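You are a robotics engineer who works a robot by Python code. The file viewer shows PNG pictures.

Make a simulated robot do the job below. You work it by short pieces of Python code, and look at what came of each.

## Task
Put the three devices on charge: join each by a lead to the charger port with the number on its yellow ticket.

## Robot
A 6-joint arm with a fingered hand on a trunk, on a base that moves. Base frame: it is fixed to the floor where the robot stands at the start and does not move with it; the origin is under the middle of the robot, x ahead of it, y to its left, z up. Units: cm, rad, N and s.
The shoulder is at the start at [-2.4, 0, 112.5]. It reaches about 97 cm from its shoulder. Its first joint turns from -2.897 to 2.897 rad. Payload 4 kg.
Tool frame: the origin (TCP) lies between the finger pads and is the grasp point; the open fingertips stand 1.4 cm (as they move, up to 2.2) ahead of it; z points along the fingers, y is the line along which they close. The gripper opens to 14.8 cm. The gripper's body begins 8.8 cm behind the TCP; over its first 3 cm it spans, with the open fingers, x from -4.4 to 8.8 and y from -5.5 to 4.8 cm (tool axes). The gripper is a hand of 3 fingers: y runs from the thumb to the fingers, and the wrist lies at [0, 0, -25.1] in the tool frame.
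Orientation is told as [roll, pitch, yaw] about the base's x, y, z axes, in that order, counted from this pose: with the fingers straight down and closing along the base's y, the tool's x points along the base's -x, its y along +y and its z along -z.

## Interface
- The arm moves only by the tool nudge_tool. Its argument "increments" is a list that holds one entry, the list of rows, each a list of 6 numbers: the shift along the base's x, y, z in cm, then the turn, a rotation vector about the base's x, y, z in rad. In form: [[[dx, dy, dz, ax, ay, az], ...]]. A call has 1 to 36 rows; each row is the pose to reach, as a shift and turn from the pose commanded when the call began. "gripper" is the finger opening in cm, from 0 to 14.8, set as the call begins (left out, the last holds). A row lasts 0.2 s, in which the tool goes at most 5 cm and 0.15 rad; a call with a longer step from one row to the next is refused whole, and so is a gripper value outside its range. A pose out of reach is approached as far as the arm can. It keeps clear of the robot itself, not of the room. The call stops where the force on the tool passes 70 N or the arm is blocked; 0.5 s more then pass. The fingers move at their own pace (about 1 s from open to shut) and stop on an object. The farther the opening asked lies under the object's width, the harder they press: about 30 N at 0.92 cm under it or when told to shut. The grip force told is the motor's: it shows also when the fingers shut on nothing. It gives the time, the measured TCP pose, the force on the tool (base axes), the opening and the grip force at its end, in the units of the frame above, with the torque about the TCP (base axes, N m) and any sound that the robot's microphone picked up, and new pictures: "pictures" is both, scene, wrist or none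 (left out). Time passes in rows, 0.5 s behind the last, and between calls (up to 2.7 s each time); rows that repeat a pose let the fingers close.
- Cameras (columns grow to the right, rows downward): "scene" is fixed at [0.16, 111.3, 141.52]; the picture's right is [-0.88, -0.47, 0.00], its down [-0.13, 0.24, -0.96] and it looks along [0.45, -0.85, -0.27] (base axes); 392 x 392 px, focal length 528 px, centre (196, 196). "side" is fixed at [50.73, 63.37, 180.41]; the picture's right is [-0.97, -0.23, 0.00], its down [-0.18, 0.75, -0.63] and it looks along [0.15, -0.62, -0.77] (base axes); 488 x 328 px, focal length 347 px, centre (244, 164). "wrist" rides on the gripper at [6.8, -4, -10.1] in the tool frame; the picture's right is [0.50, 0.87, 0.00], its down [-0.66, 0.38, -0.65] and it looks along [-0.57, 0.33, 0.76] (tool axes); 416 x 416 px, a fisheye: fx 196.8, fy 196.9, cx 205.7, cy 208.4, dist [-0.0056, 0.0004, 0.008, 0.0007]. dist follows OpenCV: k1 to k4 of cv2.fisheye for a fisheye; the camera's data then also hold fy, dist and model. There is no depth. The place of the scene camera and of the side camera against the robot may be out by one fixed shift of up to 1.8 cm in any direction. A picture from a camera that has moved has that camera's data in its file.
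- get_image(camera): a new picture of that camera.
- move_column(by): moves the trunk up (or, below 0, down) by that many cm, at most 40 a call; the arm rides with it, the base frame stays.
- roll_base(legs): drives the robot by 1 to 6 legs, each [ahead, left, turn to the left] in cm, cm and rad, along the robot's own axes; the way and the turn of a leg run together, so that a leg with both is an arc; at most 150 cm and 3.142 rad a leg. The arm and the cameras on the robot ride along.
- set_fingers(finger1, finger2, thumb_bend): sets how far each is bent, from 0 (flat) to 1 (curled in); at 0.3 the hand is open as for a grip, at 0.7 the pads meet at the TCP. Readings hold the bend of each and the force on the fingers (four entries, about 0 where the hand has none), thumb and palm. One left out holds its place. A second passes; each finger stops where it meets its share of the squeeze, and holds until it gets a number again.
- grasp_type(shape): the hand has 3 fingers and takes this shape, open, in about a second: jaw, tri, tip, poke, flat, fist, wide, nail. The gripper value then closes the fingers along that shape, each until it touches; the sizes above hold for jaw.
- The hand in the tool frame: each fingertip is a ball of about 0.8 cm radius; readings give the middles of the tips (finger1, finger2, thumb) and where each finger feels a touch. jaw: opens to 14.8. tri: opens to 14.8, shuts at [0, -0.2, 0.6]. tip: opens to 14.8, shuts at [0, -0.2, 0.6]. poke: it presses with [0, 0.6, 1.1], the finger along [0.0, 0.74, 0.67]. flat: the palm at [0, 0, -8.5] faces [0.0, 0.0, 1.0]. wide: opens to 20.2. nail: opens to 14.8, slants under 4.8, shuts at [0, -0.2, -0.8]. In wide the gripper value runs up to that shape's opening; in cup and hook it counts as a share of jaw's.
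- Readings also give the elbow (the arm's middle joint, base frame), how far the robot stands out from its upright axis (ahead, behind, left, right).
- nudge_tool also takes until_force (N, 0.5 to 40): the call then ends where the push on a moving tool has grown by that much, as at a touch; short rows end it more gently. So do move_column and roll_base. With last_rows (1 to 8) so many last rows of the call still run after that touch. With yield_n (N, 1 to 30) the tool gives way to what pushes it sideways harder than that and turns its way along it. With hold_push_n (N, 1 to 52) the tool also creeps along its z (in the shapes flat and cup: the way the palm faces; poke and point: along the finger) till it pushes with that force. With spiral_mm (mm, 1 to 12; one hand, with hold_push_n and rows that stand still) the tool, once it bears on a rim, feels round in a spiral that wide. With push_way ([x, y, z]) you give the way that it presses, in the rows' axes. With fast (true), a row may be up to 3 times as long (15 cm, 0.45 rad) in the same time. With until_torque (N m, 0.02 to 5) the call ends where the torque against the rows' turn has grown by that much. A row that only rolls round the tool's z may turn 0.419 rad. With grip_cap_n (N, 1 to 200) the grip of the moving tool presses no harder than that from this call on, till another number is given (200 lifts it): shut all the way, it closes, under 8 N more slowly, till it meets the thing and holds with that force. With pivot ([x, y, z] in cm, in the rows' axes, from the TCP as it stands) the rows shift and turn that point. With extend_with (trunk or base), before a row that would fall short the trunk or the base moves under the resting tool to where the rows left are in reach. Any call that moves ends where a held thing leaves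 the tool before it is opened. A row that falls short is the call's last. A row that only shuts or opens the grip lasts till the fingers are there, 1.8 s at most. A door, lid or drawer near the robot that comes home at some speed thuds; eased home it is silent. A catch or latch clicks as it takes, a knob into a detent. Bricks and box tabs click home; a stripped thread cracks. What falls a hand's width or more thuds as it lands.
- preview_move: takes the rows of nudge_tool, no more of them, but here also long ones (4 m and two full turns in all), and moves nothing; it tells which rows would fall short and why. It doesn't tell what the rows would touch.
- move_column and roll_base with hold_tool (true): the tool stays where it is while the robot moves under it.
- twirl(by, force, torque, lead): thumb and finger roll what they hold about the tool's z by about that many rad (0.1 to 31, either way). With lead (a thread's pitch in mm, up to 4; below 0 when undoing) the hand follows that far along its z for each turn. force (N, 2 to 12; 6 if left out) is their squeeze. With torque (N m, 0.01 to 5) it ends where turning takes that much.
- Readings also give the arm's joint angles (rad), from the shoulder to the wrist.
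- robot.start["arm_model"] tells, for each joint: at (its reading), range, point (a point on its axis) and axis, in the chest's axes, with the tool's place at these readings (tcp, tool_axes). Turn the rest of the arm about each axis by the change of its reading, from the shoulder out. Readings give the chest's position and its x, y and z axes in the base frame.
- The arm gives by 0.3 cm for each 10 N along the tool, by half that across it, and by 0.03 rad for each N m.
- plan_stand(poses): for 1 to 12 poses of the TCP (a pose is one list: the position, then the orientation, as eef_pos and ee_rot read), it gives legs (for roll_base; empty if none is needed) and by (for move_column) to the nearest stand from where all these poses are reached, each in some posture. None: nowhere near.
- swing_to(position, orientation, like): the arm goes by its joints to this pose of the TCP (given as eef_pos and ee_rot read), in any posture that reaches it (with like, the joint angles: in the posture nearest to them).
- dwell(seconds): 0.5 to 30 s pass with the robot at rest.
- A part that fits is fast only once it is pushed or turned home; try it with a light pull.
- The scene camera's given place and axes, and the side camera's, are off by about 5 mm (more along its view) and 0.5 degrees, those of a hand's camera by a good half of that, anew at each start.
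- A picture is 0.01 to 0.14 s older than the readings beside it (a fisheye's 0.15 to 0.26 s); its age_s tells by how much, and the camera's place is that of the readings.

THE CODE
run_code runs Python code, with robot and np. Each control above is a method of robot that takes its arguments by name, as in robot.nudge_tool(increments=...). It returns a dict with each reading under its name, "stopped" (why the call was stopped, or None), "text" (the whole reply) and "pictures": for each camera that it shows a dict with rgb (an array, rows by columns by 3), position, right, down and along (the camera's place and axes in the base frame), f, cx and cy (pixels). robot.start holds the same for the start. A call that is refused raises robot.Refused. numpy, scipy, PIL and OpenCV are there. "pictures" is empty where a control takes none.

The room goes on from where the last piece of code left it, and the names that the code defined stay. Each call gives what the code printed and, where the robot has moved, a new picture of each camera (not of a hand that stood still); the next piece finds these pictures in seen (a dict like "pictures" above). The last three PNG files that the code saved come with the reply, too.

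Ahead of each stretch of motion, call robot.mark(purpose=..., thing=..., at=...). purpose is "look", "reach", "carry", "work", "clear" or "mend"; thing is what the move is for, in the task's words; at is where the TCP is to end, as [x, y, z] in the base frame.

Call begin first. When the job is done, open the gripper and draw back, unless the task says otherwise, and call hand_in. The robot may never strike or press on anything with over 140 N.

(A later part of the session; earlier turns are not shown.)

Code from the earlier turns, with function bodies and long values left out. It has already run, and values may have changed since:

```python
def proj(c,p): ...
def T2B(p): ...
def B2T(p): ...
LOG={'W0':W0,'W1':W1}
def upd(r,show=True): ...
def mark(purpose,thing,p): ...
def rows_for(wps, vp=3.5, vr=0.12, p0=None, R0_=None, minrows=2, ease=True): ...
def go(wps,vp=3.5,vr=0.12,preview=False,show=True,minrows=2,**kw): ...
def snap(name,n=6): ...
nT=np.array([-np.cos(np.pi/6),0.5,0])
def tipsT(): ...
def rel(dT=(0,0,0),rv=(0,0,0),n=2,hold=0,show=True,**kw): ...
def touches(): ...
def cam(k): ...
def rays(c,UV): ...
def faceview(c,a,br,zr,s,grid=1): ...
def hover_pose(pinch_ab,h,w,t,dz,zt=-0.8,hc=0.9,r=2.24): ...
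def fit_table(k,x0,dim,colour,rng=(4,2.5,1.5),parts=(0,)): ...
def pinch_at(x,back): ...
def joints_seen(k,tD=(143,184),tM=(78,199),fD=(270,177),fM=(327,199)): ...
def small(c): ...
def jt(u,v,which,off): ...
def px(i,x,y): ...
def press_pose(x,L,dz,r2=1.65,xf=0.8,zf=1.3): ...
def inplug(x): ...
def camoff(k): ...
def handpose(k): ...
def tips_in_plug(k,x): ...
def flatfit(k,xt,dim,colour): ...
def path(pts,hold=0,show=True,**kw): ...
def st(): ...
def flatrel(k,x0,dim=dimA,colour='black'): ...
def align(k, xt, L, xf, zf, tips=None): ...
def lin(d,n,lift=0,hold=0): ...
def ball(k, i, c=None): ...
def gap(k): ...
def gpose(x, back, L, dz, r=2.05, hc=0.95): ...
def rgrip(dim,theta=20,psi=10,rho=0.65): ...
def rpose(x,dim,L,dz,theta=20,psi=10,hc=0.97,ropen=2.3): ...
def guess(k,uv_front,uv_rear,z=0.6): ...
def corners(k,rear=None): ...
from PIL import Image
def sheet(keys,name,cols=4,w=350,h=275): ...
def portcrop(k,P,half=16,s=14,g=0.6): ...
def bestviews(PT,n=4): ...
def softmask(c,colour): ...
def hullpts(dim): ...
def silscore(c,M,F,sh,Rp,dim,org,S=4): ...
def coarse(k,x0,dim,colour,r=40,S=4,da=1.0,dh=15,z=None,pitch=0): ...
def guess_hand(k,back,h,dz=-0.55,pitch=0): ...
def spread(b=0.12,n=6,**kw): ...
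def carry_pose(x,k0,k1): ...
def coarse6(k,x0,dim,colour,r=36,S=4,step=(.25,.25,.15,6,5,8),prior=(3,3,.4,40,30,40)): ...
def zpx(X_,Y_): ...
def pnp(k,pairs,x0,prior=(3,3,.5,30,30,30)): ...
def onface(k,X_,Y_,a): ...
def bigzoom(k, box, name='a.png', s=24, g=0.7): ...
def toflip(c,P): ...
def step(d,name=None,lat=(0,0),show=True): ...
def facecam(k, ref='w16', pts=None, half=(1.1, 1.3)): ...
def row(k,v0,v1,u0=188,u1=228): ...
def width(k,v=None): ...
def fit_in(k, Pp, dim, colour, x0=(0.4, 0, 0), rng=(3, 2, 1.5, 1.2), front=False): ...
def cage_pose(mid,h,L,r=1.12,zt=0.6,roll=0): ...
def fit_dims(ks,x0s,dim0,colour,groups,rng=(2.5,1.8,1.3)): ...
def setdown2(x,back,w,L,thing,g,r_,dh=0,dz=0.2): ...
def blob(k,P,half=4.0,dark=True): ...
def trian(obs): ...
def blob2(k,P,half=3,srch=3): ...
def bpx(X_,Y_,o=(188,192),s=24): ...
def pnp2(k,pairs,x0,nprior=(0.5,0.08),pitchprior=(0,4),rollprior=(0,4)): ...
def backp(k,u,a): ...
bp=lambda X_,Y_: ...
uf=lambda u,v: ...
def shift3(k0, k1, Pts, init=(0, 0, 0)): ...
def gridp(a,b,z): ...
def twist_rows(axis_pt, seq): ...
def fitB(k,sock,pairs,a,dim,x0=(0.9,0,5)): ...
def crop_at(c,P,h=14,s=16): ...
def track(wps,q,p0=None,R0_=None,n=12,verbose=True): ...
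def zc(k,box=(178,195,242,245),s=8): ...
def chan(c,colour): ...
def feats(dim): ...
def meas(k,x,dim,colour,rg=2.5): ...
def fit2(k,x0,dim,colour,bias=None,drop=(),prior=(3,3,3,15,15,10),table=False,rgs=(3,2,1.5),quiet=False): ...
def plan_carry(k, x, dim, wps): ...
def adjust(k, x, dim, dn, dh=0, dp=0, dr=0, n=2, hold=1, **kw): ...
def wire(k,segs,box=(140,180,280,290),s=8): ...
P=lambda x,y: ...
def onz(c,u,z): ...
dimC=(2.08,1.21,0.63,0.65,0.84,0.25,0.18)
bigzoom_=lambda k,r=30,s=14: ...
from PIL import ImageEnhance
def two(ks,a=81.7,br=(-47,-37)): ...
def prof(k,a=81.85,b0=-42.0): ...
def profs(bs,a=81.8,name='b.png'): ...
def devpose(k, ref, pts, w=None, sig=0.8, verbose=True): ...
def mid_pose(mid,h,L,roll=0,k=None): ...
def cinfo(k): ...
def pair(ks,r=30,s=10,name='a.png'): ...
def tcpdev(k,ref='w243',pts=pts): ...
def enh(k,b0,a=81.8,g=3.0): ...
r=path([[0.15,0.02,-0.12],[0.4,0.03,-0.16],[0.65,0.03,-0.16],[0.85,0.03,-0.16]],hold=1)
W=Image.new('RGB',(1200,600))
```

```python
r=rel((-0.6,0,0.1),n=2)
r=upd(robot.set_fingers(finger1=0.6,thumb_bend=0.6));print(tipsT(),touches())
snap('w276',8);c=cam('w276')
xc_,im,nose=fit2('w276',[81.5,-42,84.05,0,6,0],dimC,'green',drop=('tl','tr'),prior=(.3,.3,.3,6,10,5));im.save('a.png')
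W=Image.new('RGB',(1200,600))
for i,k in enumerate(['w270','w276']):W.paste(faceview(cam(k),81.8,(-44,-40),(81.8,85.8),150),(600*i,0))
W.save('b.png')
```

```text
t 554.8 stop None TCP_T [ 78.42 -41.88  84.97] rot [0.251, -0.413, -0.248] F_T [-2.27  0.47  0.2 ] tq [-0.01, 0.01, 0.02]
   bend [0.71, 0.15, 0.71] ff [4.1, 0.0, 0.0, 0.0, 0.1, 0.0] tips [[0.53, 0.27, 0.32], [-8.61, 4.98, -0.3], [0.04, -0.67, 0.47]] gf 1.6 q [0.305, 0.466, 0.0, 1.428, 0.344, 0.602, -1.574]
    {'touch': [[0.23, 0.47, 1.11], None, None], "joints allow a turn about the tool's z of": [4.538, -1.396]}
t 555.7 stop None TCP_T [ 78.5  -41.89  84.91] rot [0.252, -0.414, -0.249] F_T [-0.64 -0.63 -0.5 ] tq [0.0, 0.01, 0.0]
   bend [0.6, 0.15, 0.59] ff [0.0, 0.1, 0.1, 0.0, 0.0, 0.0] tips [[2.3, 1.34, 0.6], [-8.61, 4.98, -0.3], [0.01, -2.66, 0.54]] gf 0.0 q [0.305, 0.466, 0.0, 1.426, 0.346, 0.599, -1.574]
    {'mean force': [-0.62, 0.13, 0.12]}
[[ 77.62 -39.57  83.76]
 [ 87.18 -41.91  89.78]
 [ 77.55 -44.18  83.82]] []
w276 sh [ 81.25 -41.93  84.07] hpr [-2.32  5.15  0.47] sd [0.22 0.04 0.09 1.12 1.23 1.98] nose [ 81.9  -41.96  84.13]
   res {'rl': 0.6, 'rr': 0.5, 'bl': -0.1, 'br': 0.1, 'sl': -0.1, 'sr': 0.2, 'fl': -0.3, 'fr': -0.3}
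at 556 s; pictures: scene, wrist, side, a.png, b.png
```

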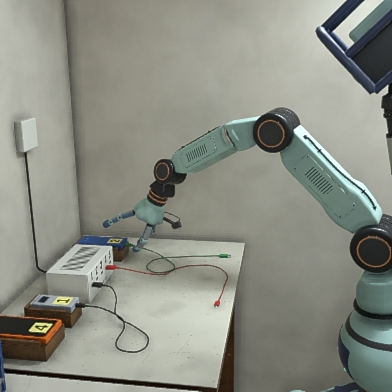

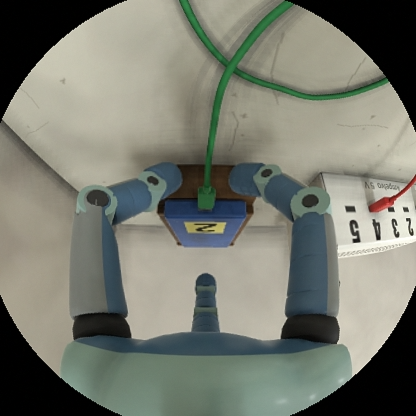

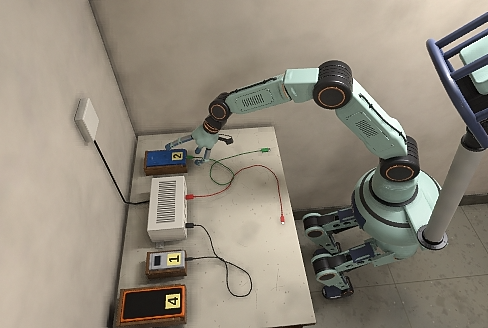

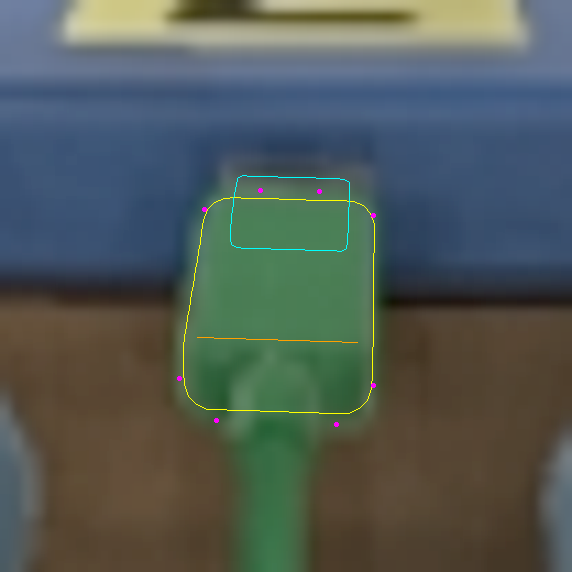

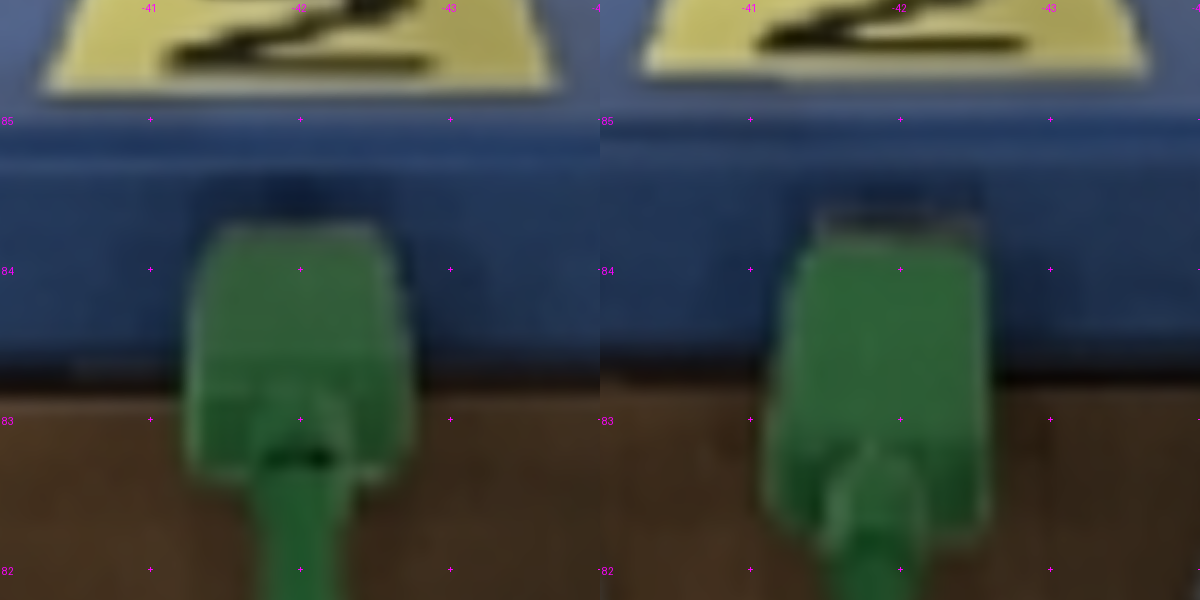

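```python
pc,Rc=cage_pose([79.8,-41.9,83.95],0,28,r=1.5,zt=0.66)
mark('mend','green lead: grip the small plug by its sides',pc)
p0,R0h=handpose('w276')
r=upd(robot.nudge_tool(increments=[rows_for([(pc,Rc)],0.8,0.05,p0=p0,R0_=R0h)],grip_cap_n=25));print(tipsT())
r=upd(robot.set_fingers(finger1=0.648,thumb_bend=0.642));print(tipsT(),touches())
snap('w277',8);c=cam('w277')
xc2,im,nose=fit2('w277',xc_,dimC,'green',drop=('tl','tr'),prior=(.3,.3,.3,6,10,5));im.save('a.png');print(tips_in_plug('w277',xc2))
pair(['w277'],name='b.png')
```

```text
t 557.0 stop None TCP_T [ 80.24 -41.98  84.98] rot [0.259, -0.42, -0.242] F_T [ 0.82  0.24 -0.7 ] tq [-0.04, 0.03, 0.05]
   bend [0.6, 0.15, 0.59] ff [0.0, 0.0, 0.1, 0.0, 0.0, 0.0] tips [[2.2, 1.32, 0.46], [-8.61, 4.98, -0.3], [0.01, -2.66, 0.54]] gf 0.0 q [0.3, 0.504, 0.0, 1.36, 0.34, 0.62, -1.567]
    {"joints allow a turn about the tool's z of": [4.538, -1.396]}
[[ 79.35 -39.74  83.99]
 [ 88.88 -41.93  89.92]
 [ 79.32 -44.28  83.88]]
t 557.9 stop None TCP_T [ 80.22 -41.98  84.97] rot [0.259, -0.422, -0.242] F_T [ 0.32 -0.   -1.  ] tq [0.01, -0.01, 0.01]
   bend [0.64, 0.15, 0.63] ff [0.0, 0.0, 0.0, 0.0, 0.0, 0.1] tips [[1.69, 1.05, 0.56], [-8.61, 4.98, -0.3], [0.06, -1.85, 0.46]] gf 0.0 q [0.3, 0.504, 0.0, 1.361, 0.342, 0.618, -1.569]
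    {'mean force': [-0.03, 0.08, -0.02]}
[[ 79.65 -40.23  84.03]
 [ 88.85 -41.93  89.92]
 [ 79.58 -43.56  84.11]] []
w277 sh [ 81.35 -41.87  83.99] hpr [-1.53  5.49 -0.18] sd [0.16 0.03 0.07 0.94 1.09 1.87] nose [ 82.   -41.89  84.06]
   res {'rl': -0.2, 'rr': -0.2, 'bl': 0.0, 'br': -0.0, 'sl': -0.0, 'sr': -0.0, 'fl': 0.0, 'fr': -0.0}
[[-1.82  1.76  0.11]
 [ 7.95  0.29  5.08]
 [-1.79 -1.57  0.18]]
at 558 s; pictures: scene, wrist, side, a.png, b.png
```

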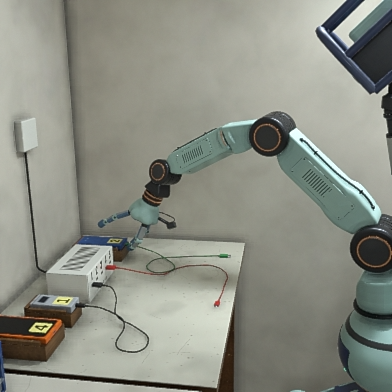

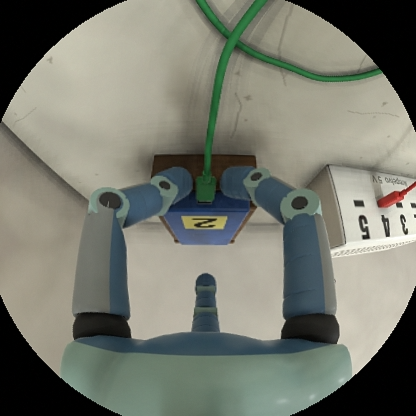

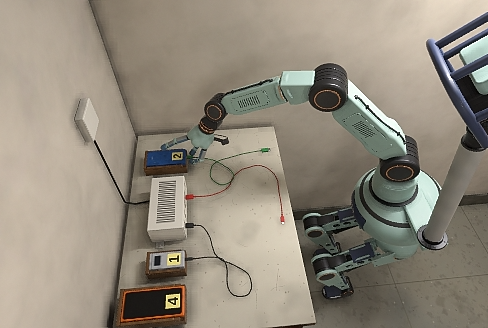

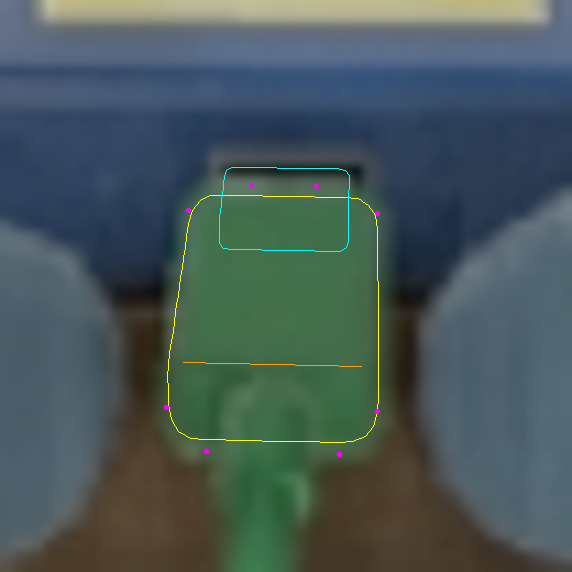

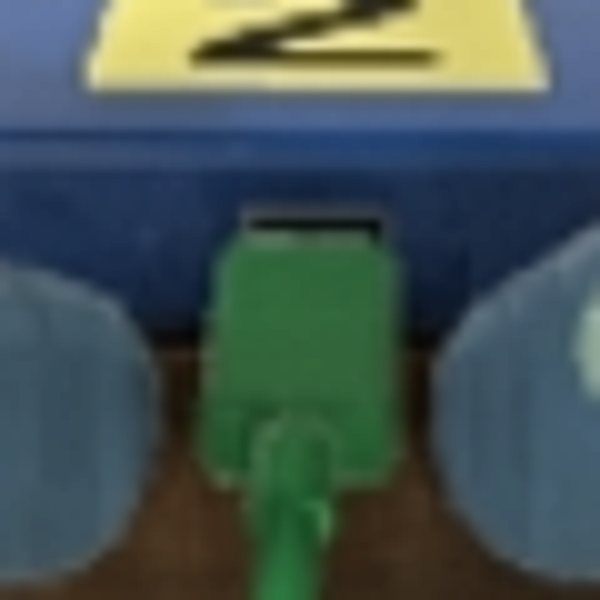

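```python
r=rel((0.15,-0.03,-0.13),n=1)
r=upd(robot.set_fingers(finger1=0.70,thumb_bend=0.69));print(tipsT(),touches());st()
snap('w278',8);pair(['w277','w278'])
```

```text
t 558.5 stop None TCP_T [ 80.31 -42.05  84.94] rot [0.259, -0.422, -0.242] F_T [0.35 0.09 0.3 ] tq [-0.02, 0.0, -0.02]
   bend [0.64, 0.15, 0.63] ff [0.1, 0.1, 0.1, 0.1, 0.1, 0.0] tips [[1.69, 1.05, 0.56], [-8.61, 4.98, -0.3], [0.06, -1.85, 0.46]] gf 0.1 q [0.298, 0.511, 0.0, 1.353, 0.34, 0.62, -1.567]
    {"joints allow a turn about the tool's z of": [4.538, -1.396]}
t 559.6 stop None TCP_T [ 80.05 -42.19  84.72] rot [0.259, -0.42, -0.242] F_T [-4.91 -3.81  0.7 ] tq [0.05, 0.04, 0.04]
   bend [0.64, 0.15, 0.7] ff [8.0, 0.0, 0.0, 0.0, 11.5, 0.0] tips [[1.18, 0.95, 0.98], [-8.61, 4.98, -0.3], [0.0, -0.94, 0.62]] gf 10.3 q [0.302, 0.508, 0.0, 1.356, 0.34, 0.621, -1.569]
    {'mean force': [-1.57, -2.17, 0.68], 'touch': [[1.02, 0.5, 0.91], None, [0.21, -0.49, 0.73]]}
[[ 80.03 -40.78  83.6 ]
 [ 88.69 -42.14  89.66]
 [ 79.93 -43.01  83.95]] [[79.92, -41.25, 83.62], None, [80.02, -42.51, 83.88]]
   dist 2.26 r [1.51 9.95 0.94] n0 [-0.16 -0.45 -0.07] n2 [0.21 0.45 0.11]
at 560 s; pictures: scene, wrist, side, a.png
```

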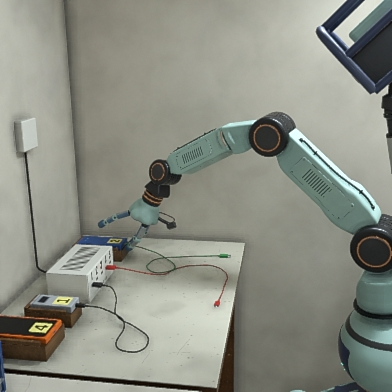

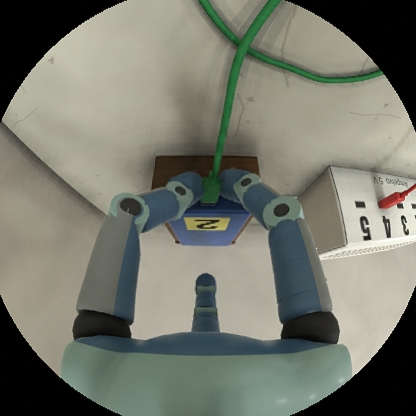

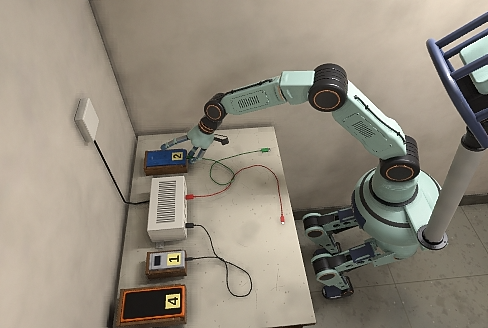

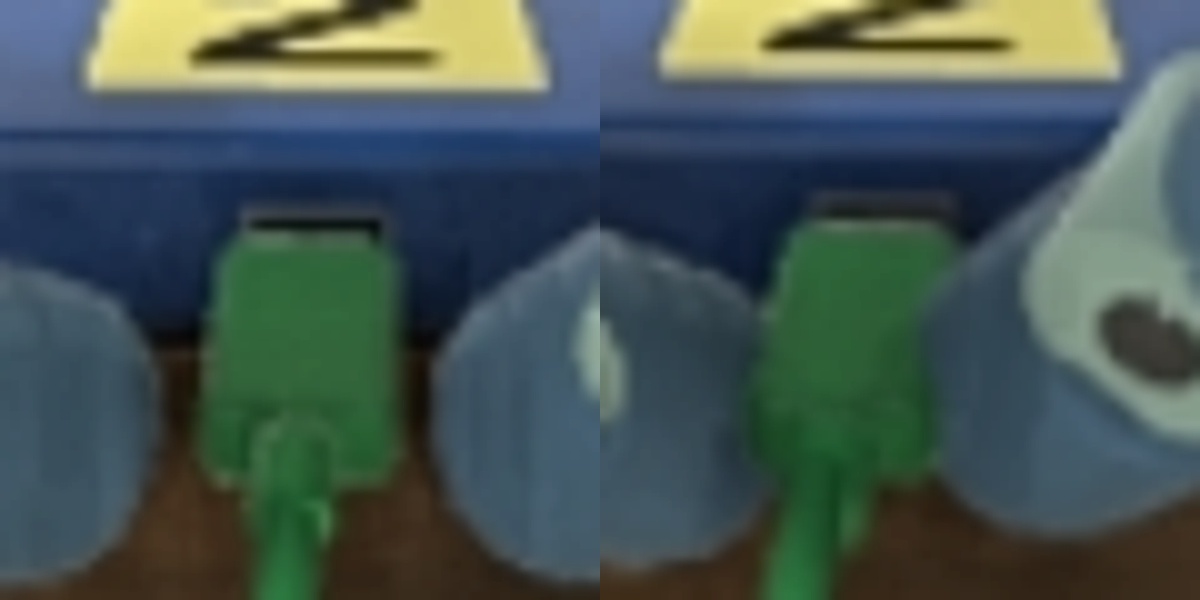

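```python
mark('work','green lead: press the small plug home in device 2',T2B([80.8,-42.4,85.0]))
r=path([[0.03,-0.15,0.1],[0.1,-0.28,0.2],[0.25,-0.3,0.24]],hold=1);print(tipsT(),touches(),[l for l in r['text'].split('\n') if 'hear' in l]);st()
snap('w279',8);pair(['w278','w279'])
xc3,im,nose=fit2('w279',xc2,dimC,'green',drop=('tl','tr','rl','rr'),prior=(.3,.3,.3,6,10,5));im.save('b.png');print(tips_in_plug('w279',xc3))
```

```text
t 560.7 stop None TCP_T [ 80.27 -42.3   84.88] rot [0.258, -0.415, -0.243] F_T [-6.23 -0.28 -0.6 ] tq [0.0, 0.1, 0.02]
   bend [0.63, 0.15, 0.68] ff [8.0, 0.1, 0.0, 0.0, 9.3, 0.0] tips [[1.33, 0.99, 1.06], [-8.61, 4.98, -0.3], [-0.05, -0.82, 0.35]] gf 8.6 q [0.305, 0.515, 0.0, 1.339, 0.34, 0.635, -1.569]
    {'touch': [[1.02, 0.62, 0.96], None, [0.2, -0.36, 0.42]], "joints allow a turn about the tool's z of": [4.538, -1.396]}
[[ 80.18 -40.77  83.64]
 [ 88.93 -42.27  89.78]
 [ 80.11 -43.03  84.4 ]] [[80.21, -41.25, 83.76], None, [80.15, -42.51, 84.34]] []
   dist 2.38 r [1.66 9.95 0.82] n0 [-0.31 -0.37 -0.1 ] n2 [0.25 0.46 0.07]
w279 sh [ 81.64 -41.71  84.06] hpr [-15.19  -6.07  -0.01] sd [0.39 0.05 0.15 5.22 4.92 4.36] nose [ 82.26 -41.87  84.  ]
   res {'bl': -0.4, 'br': 0.3, 'sl': -0.9, 'sr': 0.9, 'fl': -0.6, 'fr': -0.8}
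[[-1.57  0.73 -0.49]
 [ 6.55  1.58  6.58]
 [-1.12 -1.47  0.33]]
at 561 s; pictures: scene, wrist, side, a.png, b.png
```

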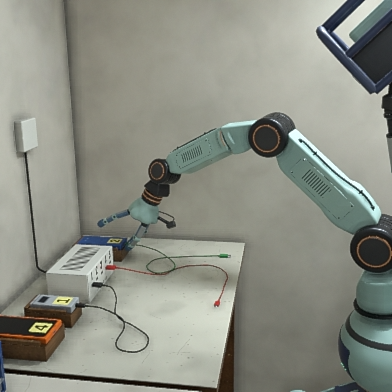

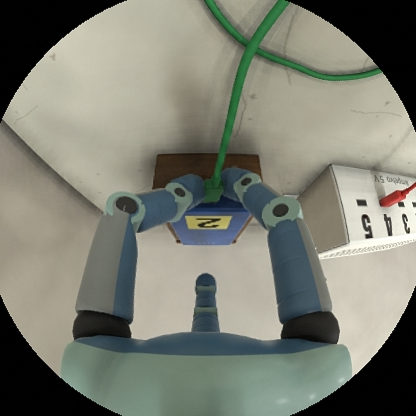

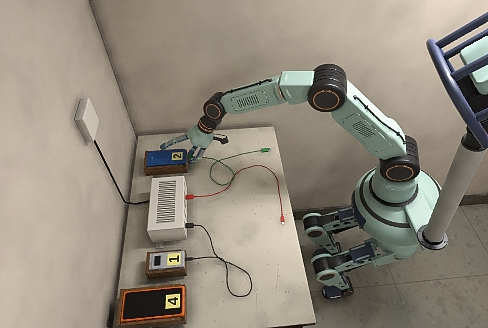

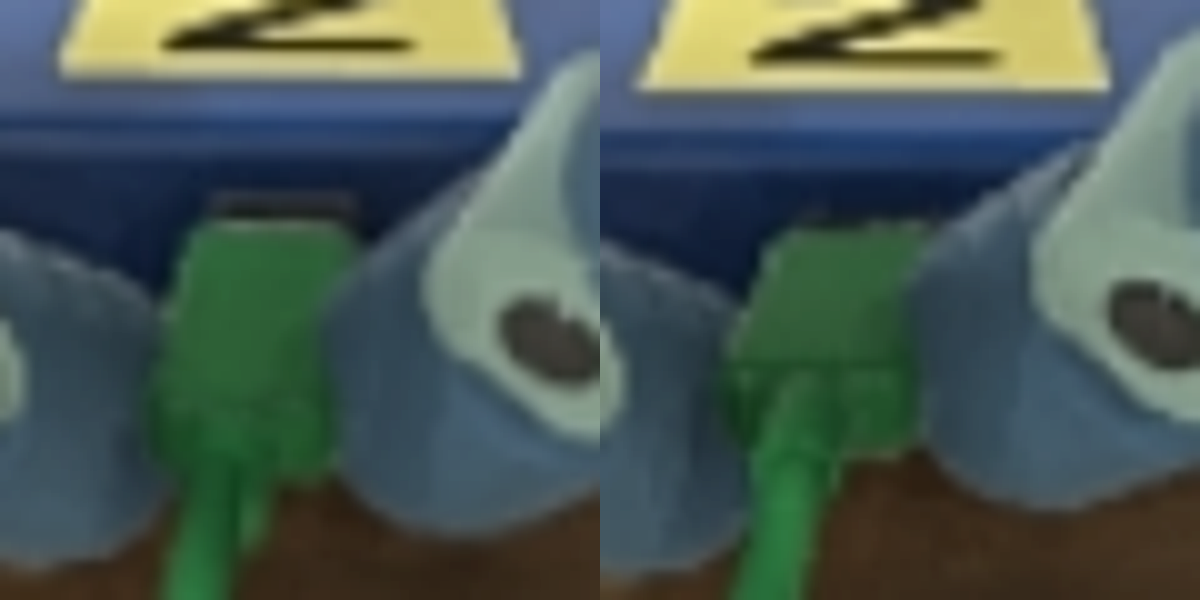

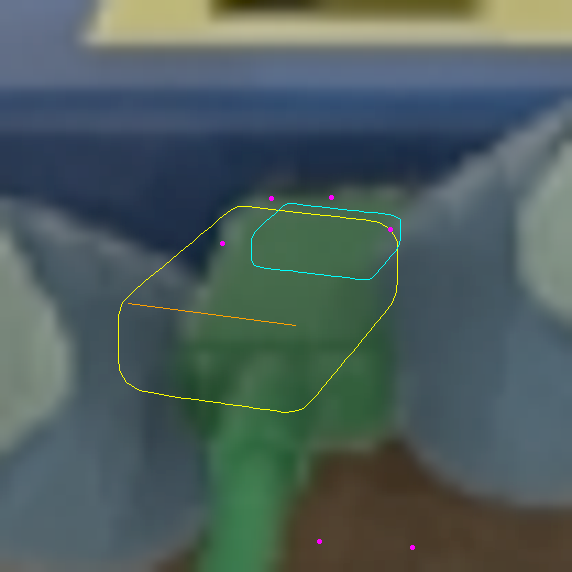

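```python
r=rel((0,0,0),n=1,grip_cap_n=45,show=False)
r=upd(robot.set_fingers(finger1=0.70));print(tipsT(),touches(),[l for l in r['text'].split('\n') if 'hear' in l]);st()
snap('w280',8);pair(['w279','w280'])
```

```text
t 562.6 stop None TCP_T [ 80.57 -42.16  85.03] rot [0.258, -0.422, -0.241] F_T [-2.05  0.18 -0.7 ] tq [-0.03, -0.02, 0.0]
   bend [0.68, 0.15, 0.68] ff [1.3, 0.0, 0.1, 0.1, 0.1, 0.0] tips [[0.98, 0.75, 0.59], [-8.61, 4.98, -0.3], [-0.01, -1.18, 0.65]] gf 0.8 q [0.304, 0.517, 0.0, 1.335, 0.339, 0.63, -1.566]
    {'mean force': [-1.51, -3.39, -1.72], 'touch': [[0.52, 0.82, 0.1], None, None]}
[[ 80.43 -41.02  84.28]
 [ 89.2  -42.09  89.98]
 [ 80.37 -43.19  84.19]] [[80.58, -41.19, 84.92], None, None] []
   dist 2.17 r [1.23 9.95 1.18] n0 [-0.46  0.07 -0.49]
at 563 s; pictures: scene, wrist, side, a.png
```

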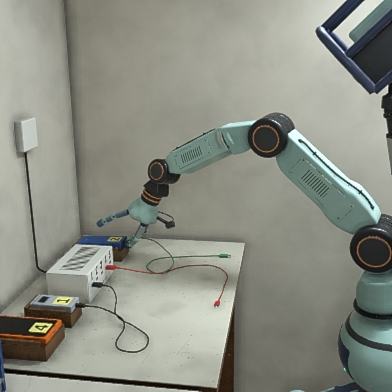

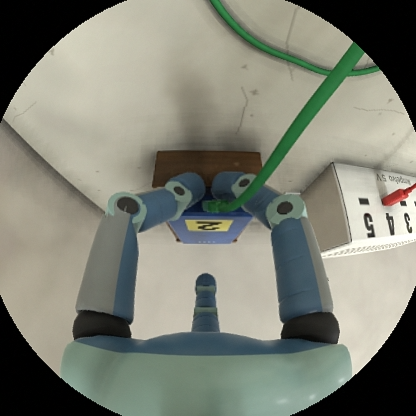

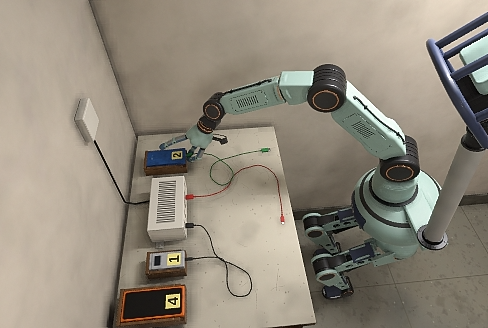

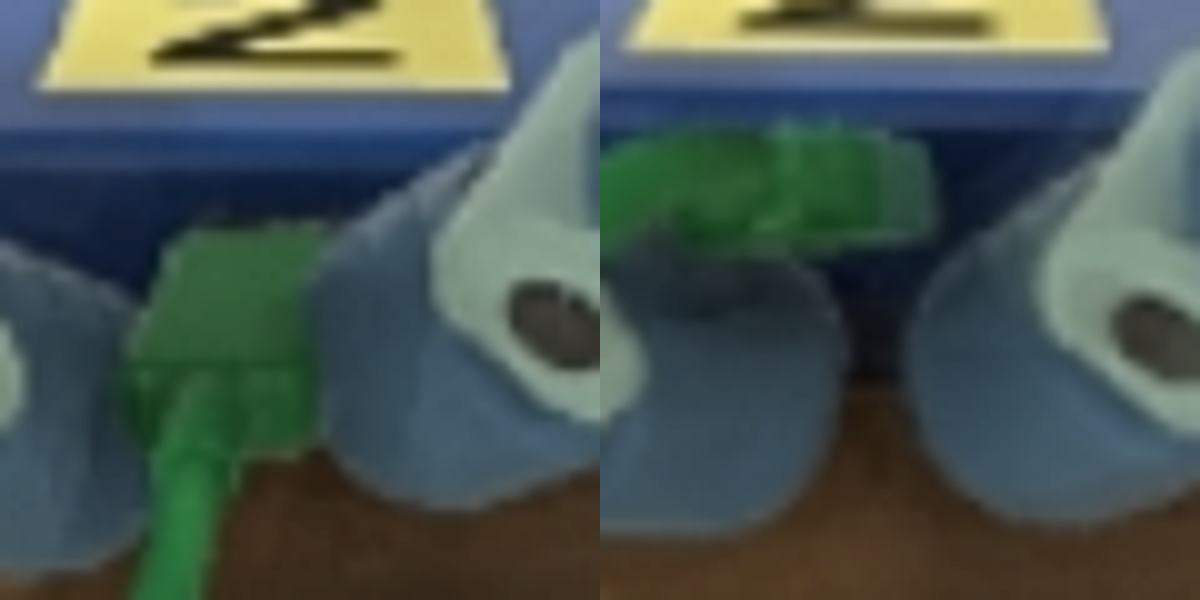

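```python
mark('mend','green lead: let the small plug down level',T2B([80.7,-41.9,83.8]))
r=path([[0.04,0.05,-0.2],[0.08,0.12,-0.45],[0.12,0.2,-0.7],[0.15,0.25,-0.95],[0.15,0.25,-1.15]],hold=1);print(tipsT(),touches(),[l for l in r['text'].split('\n') if 'hear' in l]);st()
snap('w281',8);pair(['w280','w281'])
```

```text
t 564.1 stop None TCP_T [ 80.7  -42.05  83.79] rot [0.258, -0.422, -0.241] F_T [-0.81  0.7  -0.9 ] tq [0.01, 0.0, 0.04]
   bend [0.71, 0.15, 0.69] ff [1.4, 0.0, 0.1, 0.0, 0.0, 0.0] tips [[0.53, 0.65, 0.23], [-8.61, 4.98, -0.3], [0.01, -1.04, 0.64]] gf 0.9 q [0.297, 0.532, 0.0, 1.344, 0.344, 0.607, -1.571]
    {'touch': [[0.11, 0.88, -0.09], None, None], "joints allow a turn about the tool's z of": [4.538, -1.396]}
[[ 80.69 -41.23  83.52]
 [ 89.34 -41.99  88.74]
 [ 80.54 -42.95  82.98]] [[80.96, -41.24, 84.03], None, None] []
   dist 1.82 r [0.84 9.95 1.04] n0 [-0.42  0.23 -0.32]
at 564 s; pictures: scene, wrist, side, a.png
```

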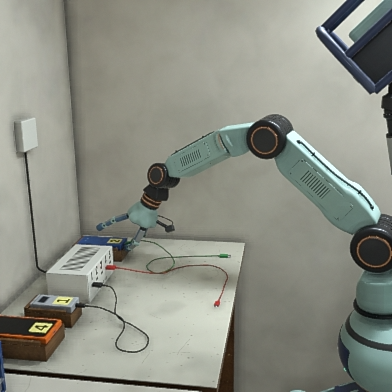

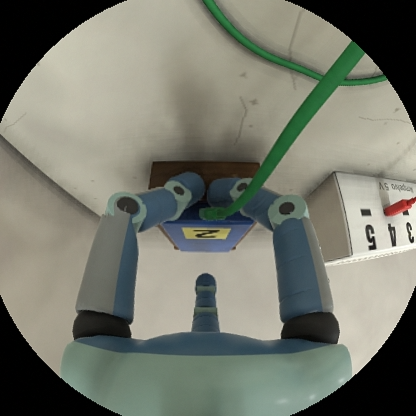

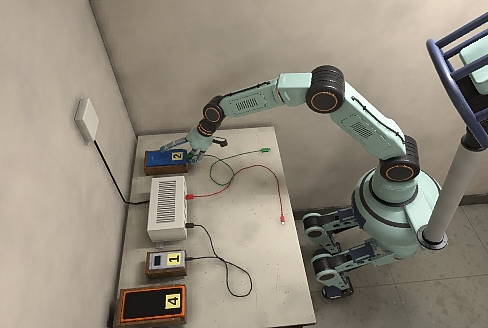

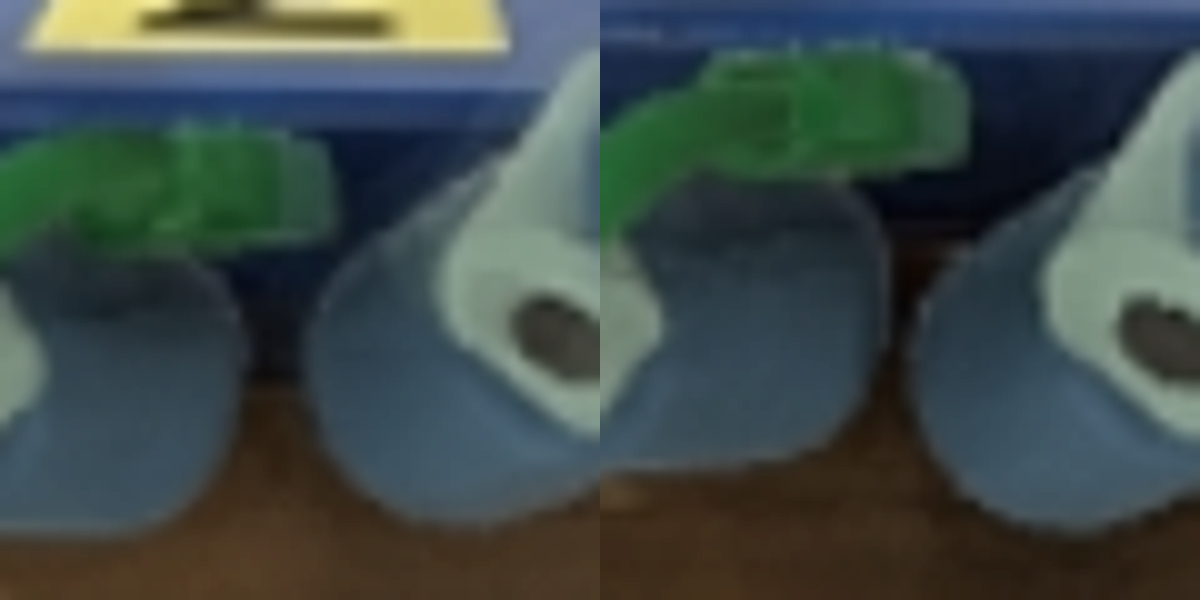

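```python
r=path([[0.0,0.0,-0.25],[0.0,-0.03,-0.5],[0.0,-0.05,-0.75]],hold=1);print(tipsT(),touches(),[l for l in r['text'].split('\n') if 'hear' in l]);st()
snap('w282',8)
W=Image.new('RGB',(1200,600))
for i,k in enumerate(['w281','w282']):W.paste(faceview(cam(k),81.8,(-44,-39),(81.3,86.3),120),(600*i,0))
ImageEnhance.Brightness(W).enhance(1.4).save('a.png')
```

```text
t 564.9 stop None TCP_T [ 80.71 -42.04  83.25] rot [0.258, -0.422, -0.241] F_T [-2.21  0.02  1.  ] tq [0.02, 0.01, 0.03]
   bend [0.72, 0.15, 0.69] ff [2.4, 0.0, 0.0, 0.0, 0.1, 0.1] tips [[0.58, 0.61, 0.16], [-8.61, 4.98, -0.3], [0.01, -1.04, 0.64]] gf 1.2 q [0.297, 0.539, 0.0, 1.349, 0.351, 0.595, -1.578]
    {'touch': [[-0.01, 0.91, 1.01], None, None], "joints allow a turn about the tool's z of": [4.538, -1.396]}
[[ 80.61 -41.22  83.01]
 [ 89.34 -41.97  88.2 ]
 [ 80.55 -42.93  82.44]] [[81.59, -41.25, 82.58], None, None] []
   dist 1.81 r [0.84 9.95 1.04] n0 [-0.59  0.3   0.85]
at 565 s; pictures: scene, wrist, side, a.png
```

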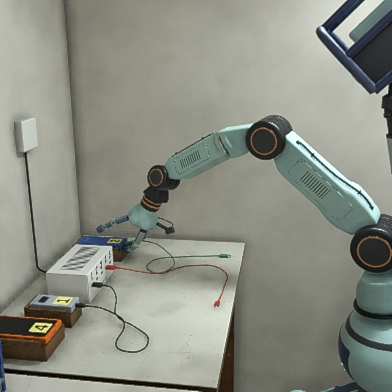

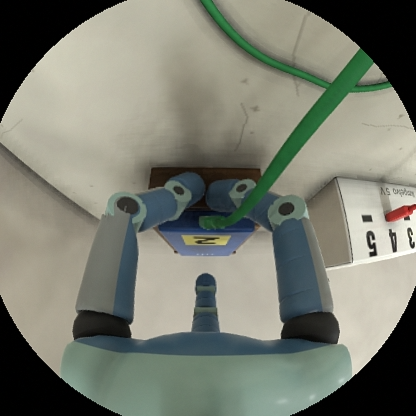

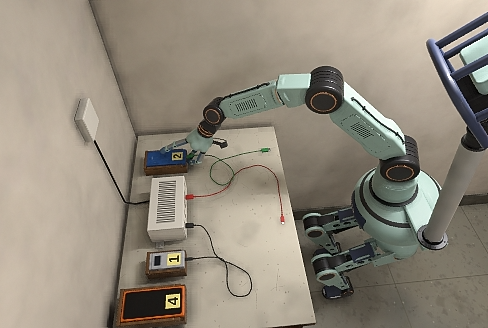

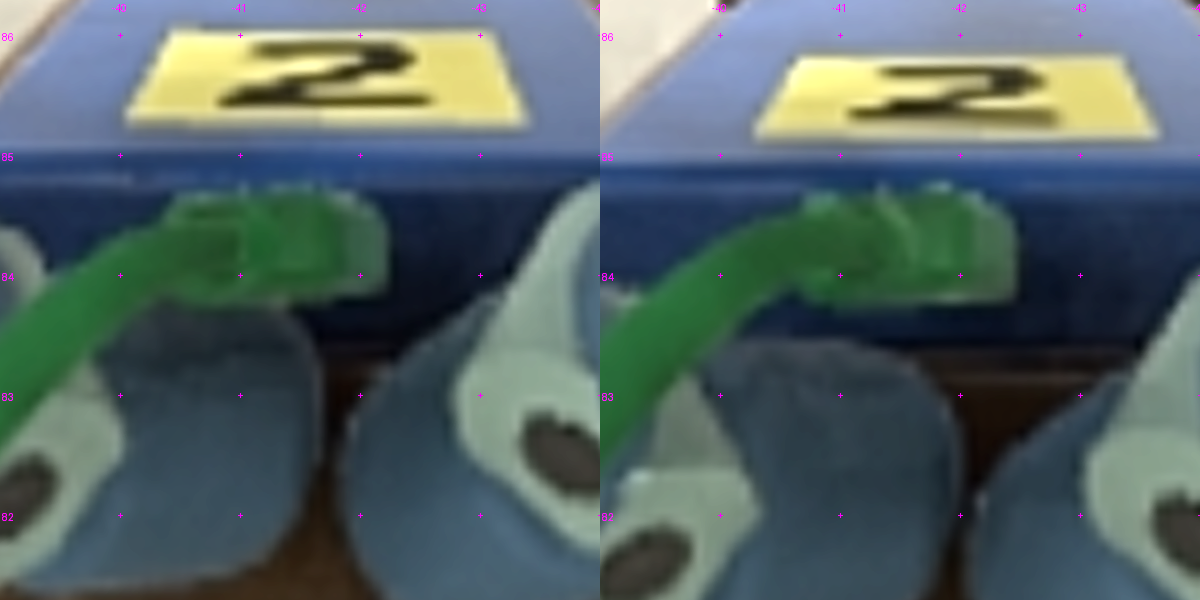

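```python
r=rel((-0.4,0,0),n=1,show=False)
r=upd(robot.set_fingers(finger1=0.54,thumb_bend=0.56));print(tipsT(),touches())
pc,Rc=cage_pose([78.0,-41.4,85.0],-5,30,r=2.05,zt=-0.8)
mark('mend','green lead: small plug, take a new grip',pc)
r=go([(pc,Rc)],vp=1.0,vr=0.05,grip_cap_n=30);print(tipsT(),touches())
snap('w283',8);c=cam('w283')
xc3,im,nose=fit2('w283',[81.35,-41.8,84.3,-12,-15,0],dimC,'green',drop=('tl','tr'),prior=(.3,.3,.3,6,10,5));im.save('b.png')
ImageEnhance.Brightness(faceview(c,81.8,(-44,-39),(81.3,86.3),170)).enhance(1.4).save('a.png')
```

```text
t 566.4 stop None TCP_T [ 80.28 -42.12  83.12] rot [0.258, -0.422, -0.241] F_T [-0.04 -0.41  0.7 ] tq [0.01, 0.03, 0.0]
   bend [0.55, 0.15, 0.57] ff [0.1, 0.0, 0.0, 0.1, 0.0, 0.0] tips [[3.01, 1.76, 0.66], [-8.61, 4.98, -0.3], [0.01, -3.38, 0.62]] gf 0.1 q [0.3, 0.531, 0.0, 1.368, 0.358, 0.586, -1.588]
    {'mean force': [0.14, 0.2, 0.15]}
[[ 79.05 -39.1   81.71]
 [ 88.91 -42.05  88.07]
 [ 79.09 -45.05  81.78]] []
t 567.9 stop None TCP_T [ 79.24 -41.49  84.79] rot [0.283, -0.444, -0.343] F_T [-0.59  0.73 -0.4 ] tq [0.0, -0.01, 0.01]
   bend [0.54, 0.15, 0.57] ff [0.1, 0.0, 0.0, 0.1, 0.0, 0.0] tips [[3.21, 1.88, 0.61], [-8.61, 4.98, -0.3], [0.0, -3.43, 0.59]] gf 0.1 q [0.283, 0.461, 0.0, 1.456, 0.312, 0.52, -1.459]
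    {"joints allow a turn about the tool's z of": [4.363, -1.571]}
[[ 78.23 -38.15  83.36]
 [ 87.68 -42.23  90.  ]
 [ 77.79 -44.34  83.41]] []
w283 sh [ 80.65 -41.61  84.69] hpr [ -5.29 -15.12 -12.81] sd [0.21 0.05 0.08 1.33 1.21 2.8 ] nose [ 81.28 -41.67  84.52]
   res {'rl': 0.3, 'rr': 0.3, 'bl': 1.0, 'br': -1.0, 'sl': 2.0, 'sr': -1.6, 'fl': 1.0, 'fr': 0.8}
at 568 s; pictures: scene, wrist, side, b.png, a.png
```

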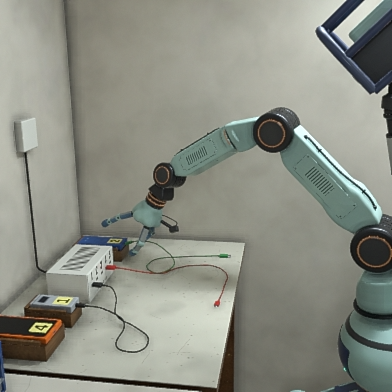

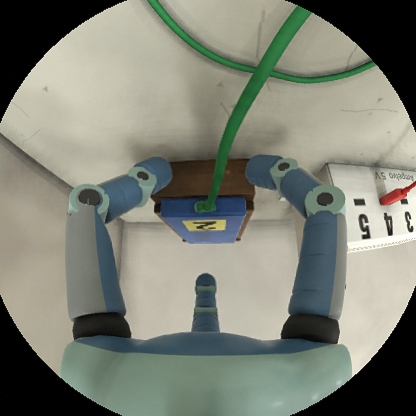

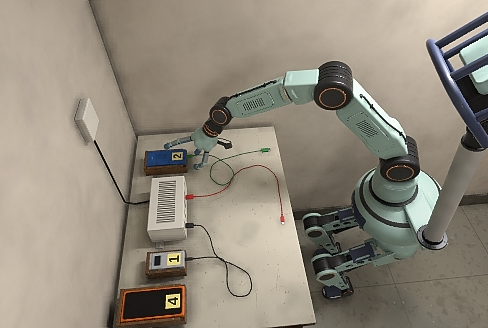

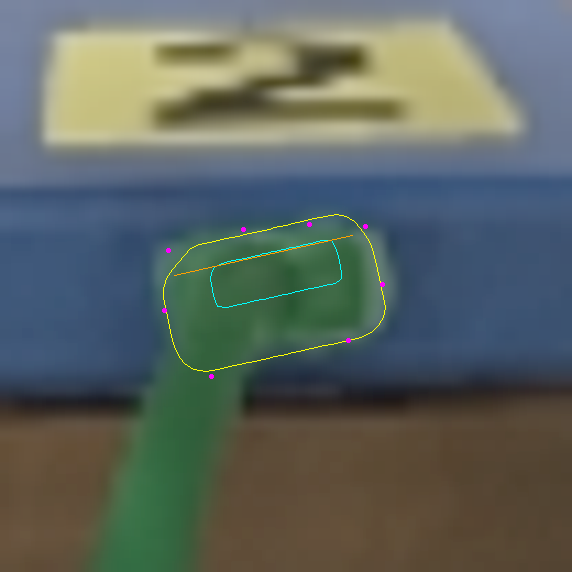

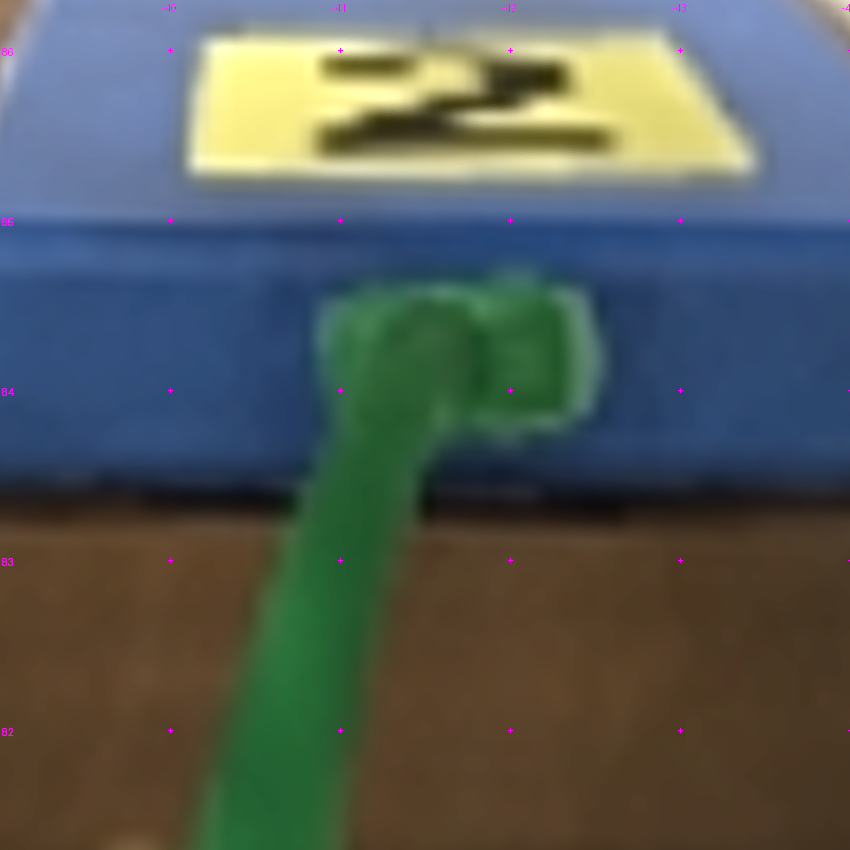

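```python
print(B2T(c['position']))
r=rel(n=5,gripper=2.55,grip_cap_n=30);print(tipsT(),touches());st()
snap('w284',8);c=cam('w284');pair(['w284'],r=35,s=12)
def axis_view(k,u):
    c=cam(k);d=B2T(rays(c,np.array([u],float))[0]);o=B2T(c['position']);return o,d/np.linalg.norm(d)
p,R=handpose('w284');t=p+LOG['w284']['tips']@R.T;print(proj(c,t),proj(c,(t[0]+t[2])/2))
```

```text
[ 67.4  -40.47  89.29]
t 571.2 stop None TCP_T [ 79.24 -41.48  84.79] rot [0.283, -0.444, -0.343] F_T [ 0.45  0.37 -0.1 ] tq [-0.01, -0.03, -0.04]
   bend [0.69, 0.68, 0.57] ff [0.1, 0.1, 0.0, 0.0, 0.0, 0.0] tips [[1.71, 0.98, -0.91], [-1.76, 0.91, -0.84], [-0.01, -2.11, -0.76]] gf 0.0 q [0.283, 0.461, 0.0, 1.456, 0.312, 0.52, -1.459]
    {'mean force': [-0.04, 0.04, -0.07], "joints allow a turn about the tool's z of": [4.363, -1.571]}
[[ 78.08 -39.67  85.09]
 [ 80.53 -41.69  86.5 ]
 [ 77.8  -43.19  84.92]] []
   dist 3.54 r [1.97 1.98 2.11]
[[234.98 198.42]
 [203.99 231.8 ]
 [174.36 195.75]] [204.56 196.99]
at 571 s; pictures: scene, wrist, side, a.png
```

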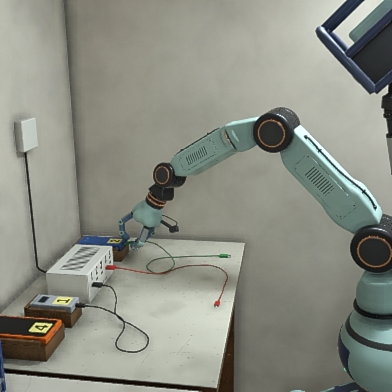

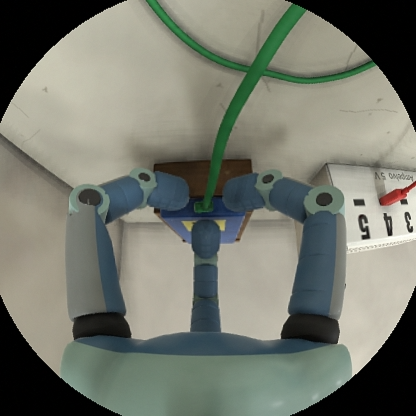

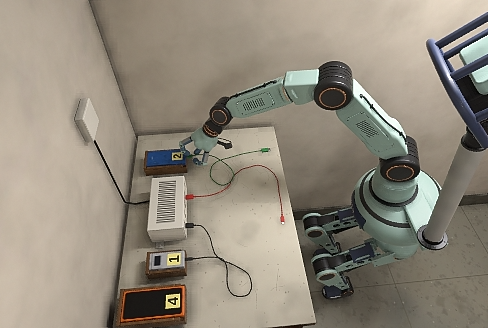

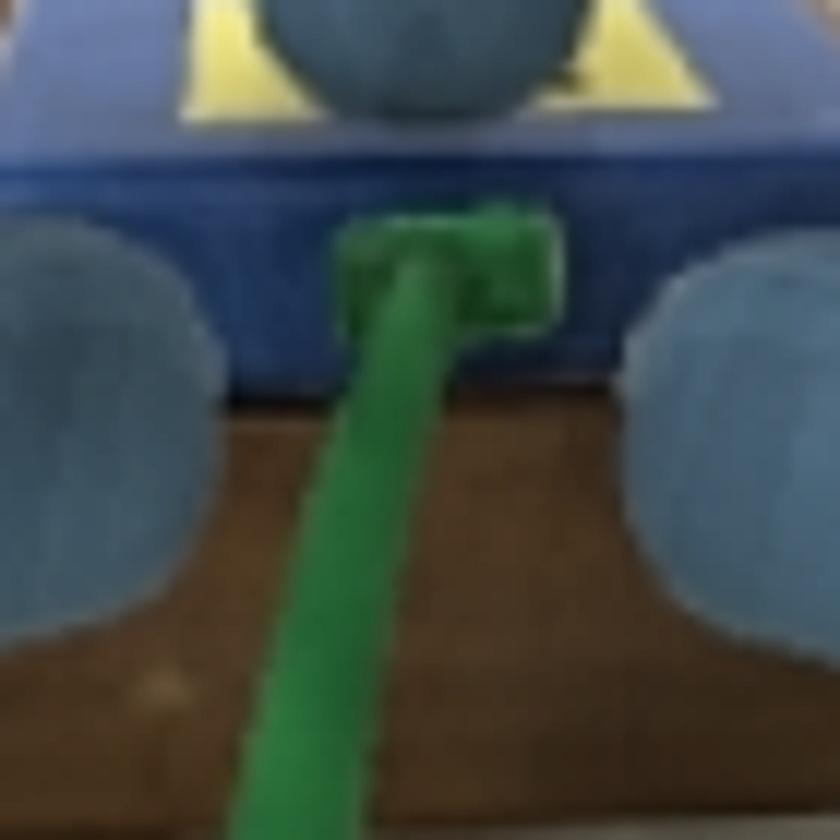

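```python
o,d=axis_view('w284',[203.2,206.5]);pp=o+d*(79.9-o[0])/d[0];print(pp,np.degrees(np.arctan2(d[1],d[0])),np.degrees(np.arcsin(d[2])),o+d*(81.8-o[0])/d[0])
pc,Rc=cage_pose(pp+[0.03,0,0.1],-5,29,r=1.3,zt=-0.8)
mark('mend','green lead: small plug, take a new grip',pc)
p0,R0h=handpose('w284')
r=upd(robot.nudge_tool(increments=[rows_for([(pc,Rc)],0.7,0.05,p0=p0,R0_=R0h)]));print(tipsT(),touches())
snap('w285',8);c=cam('w285');pair(['w285'],r=35,s=12)
p,R=handpose('w285');t=p+LOG['w285']['tips']@R.T;print(proj(c,t),'open mid',proj(c,(t[0]+t[2])/2),'closed mid',proj(c,p+R@(-nT*0.65+[0,0,-0.8])))
```

```text
[ 79.9  -41.63  84.88] -5.280102361409072 -19.376830504201198 [ 81.8  -41.8   84.21]
t 572.5 stop None TCP_T [ 80.95 -41.76  84.61] rot [0.276, -0.436, -0.339] F_T [ 0.15 -0.48 -0.2 ] tq [-0.02, 0.01, 0.01]
   bend [0.69, 0.68, 0.57] ff [0.0, 0.1, 0.0, 0.0, 0.0, 0.0] tips [[1.71, 0.98, -0.91], [-1.76, 0.91, -0.84], [-0.01, -2.11, -0.76]] gf 0.0 q [0.278, 0.511, 0.0, 1.363, 0.276, 0.567, -1.419]
    {"joints allow a turn about the tool's z of": [4.363, -1.571]}
[[ 79.79 -39.95  84.92]
 [ 82.26 -41.97  86.31]
 [ 79.52 -43.48  84.76]] []
[[234.98 198.42]
 [203.99 231.8 ]
 [174.36 195.75]] open mid [204.56 196.99] closed mid [205.63 201.54]
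at 573 s; pictures: scene, wrist, side, a.png
```

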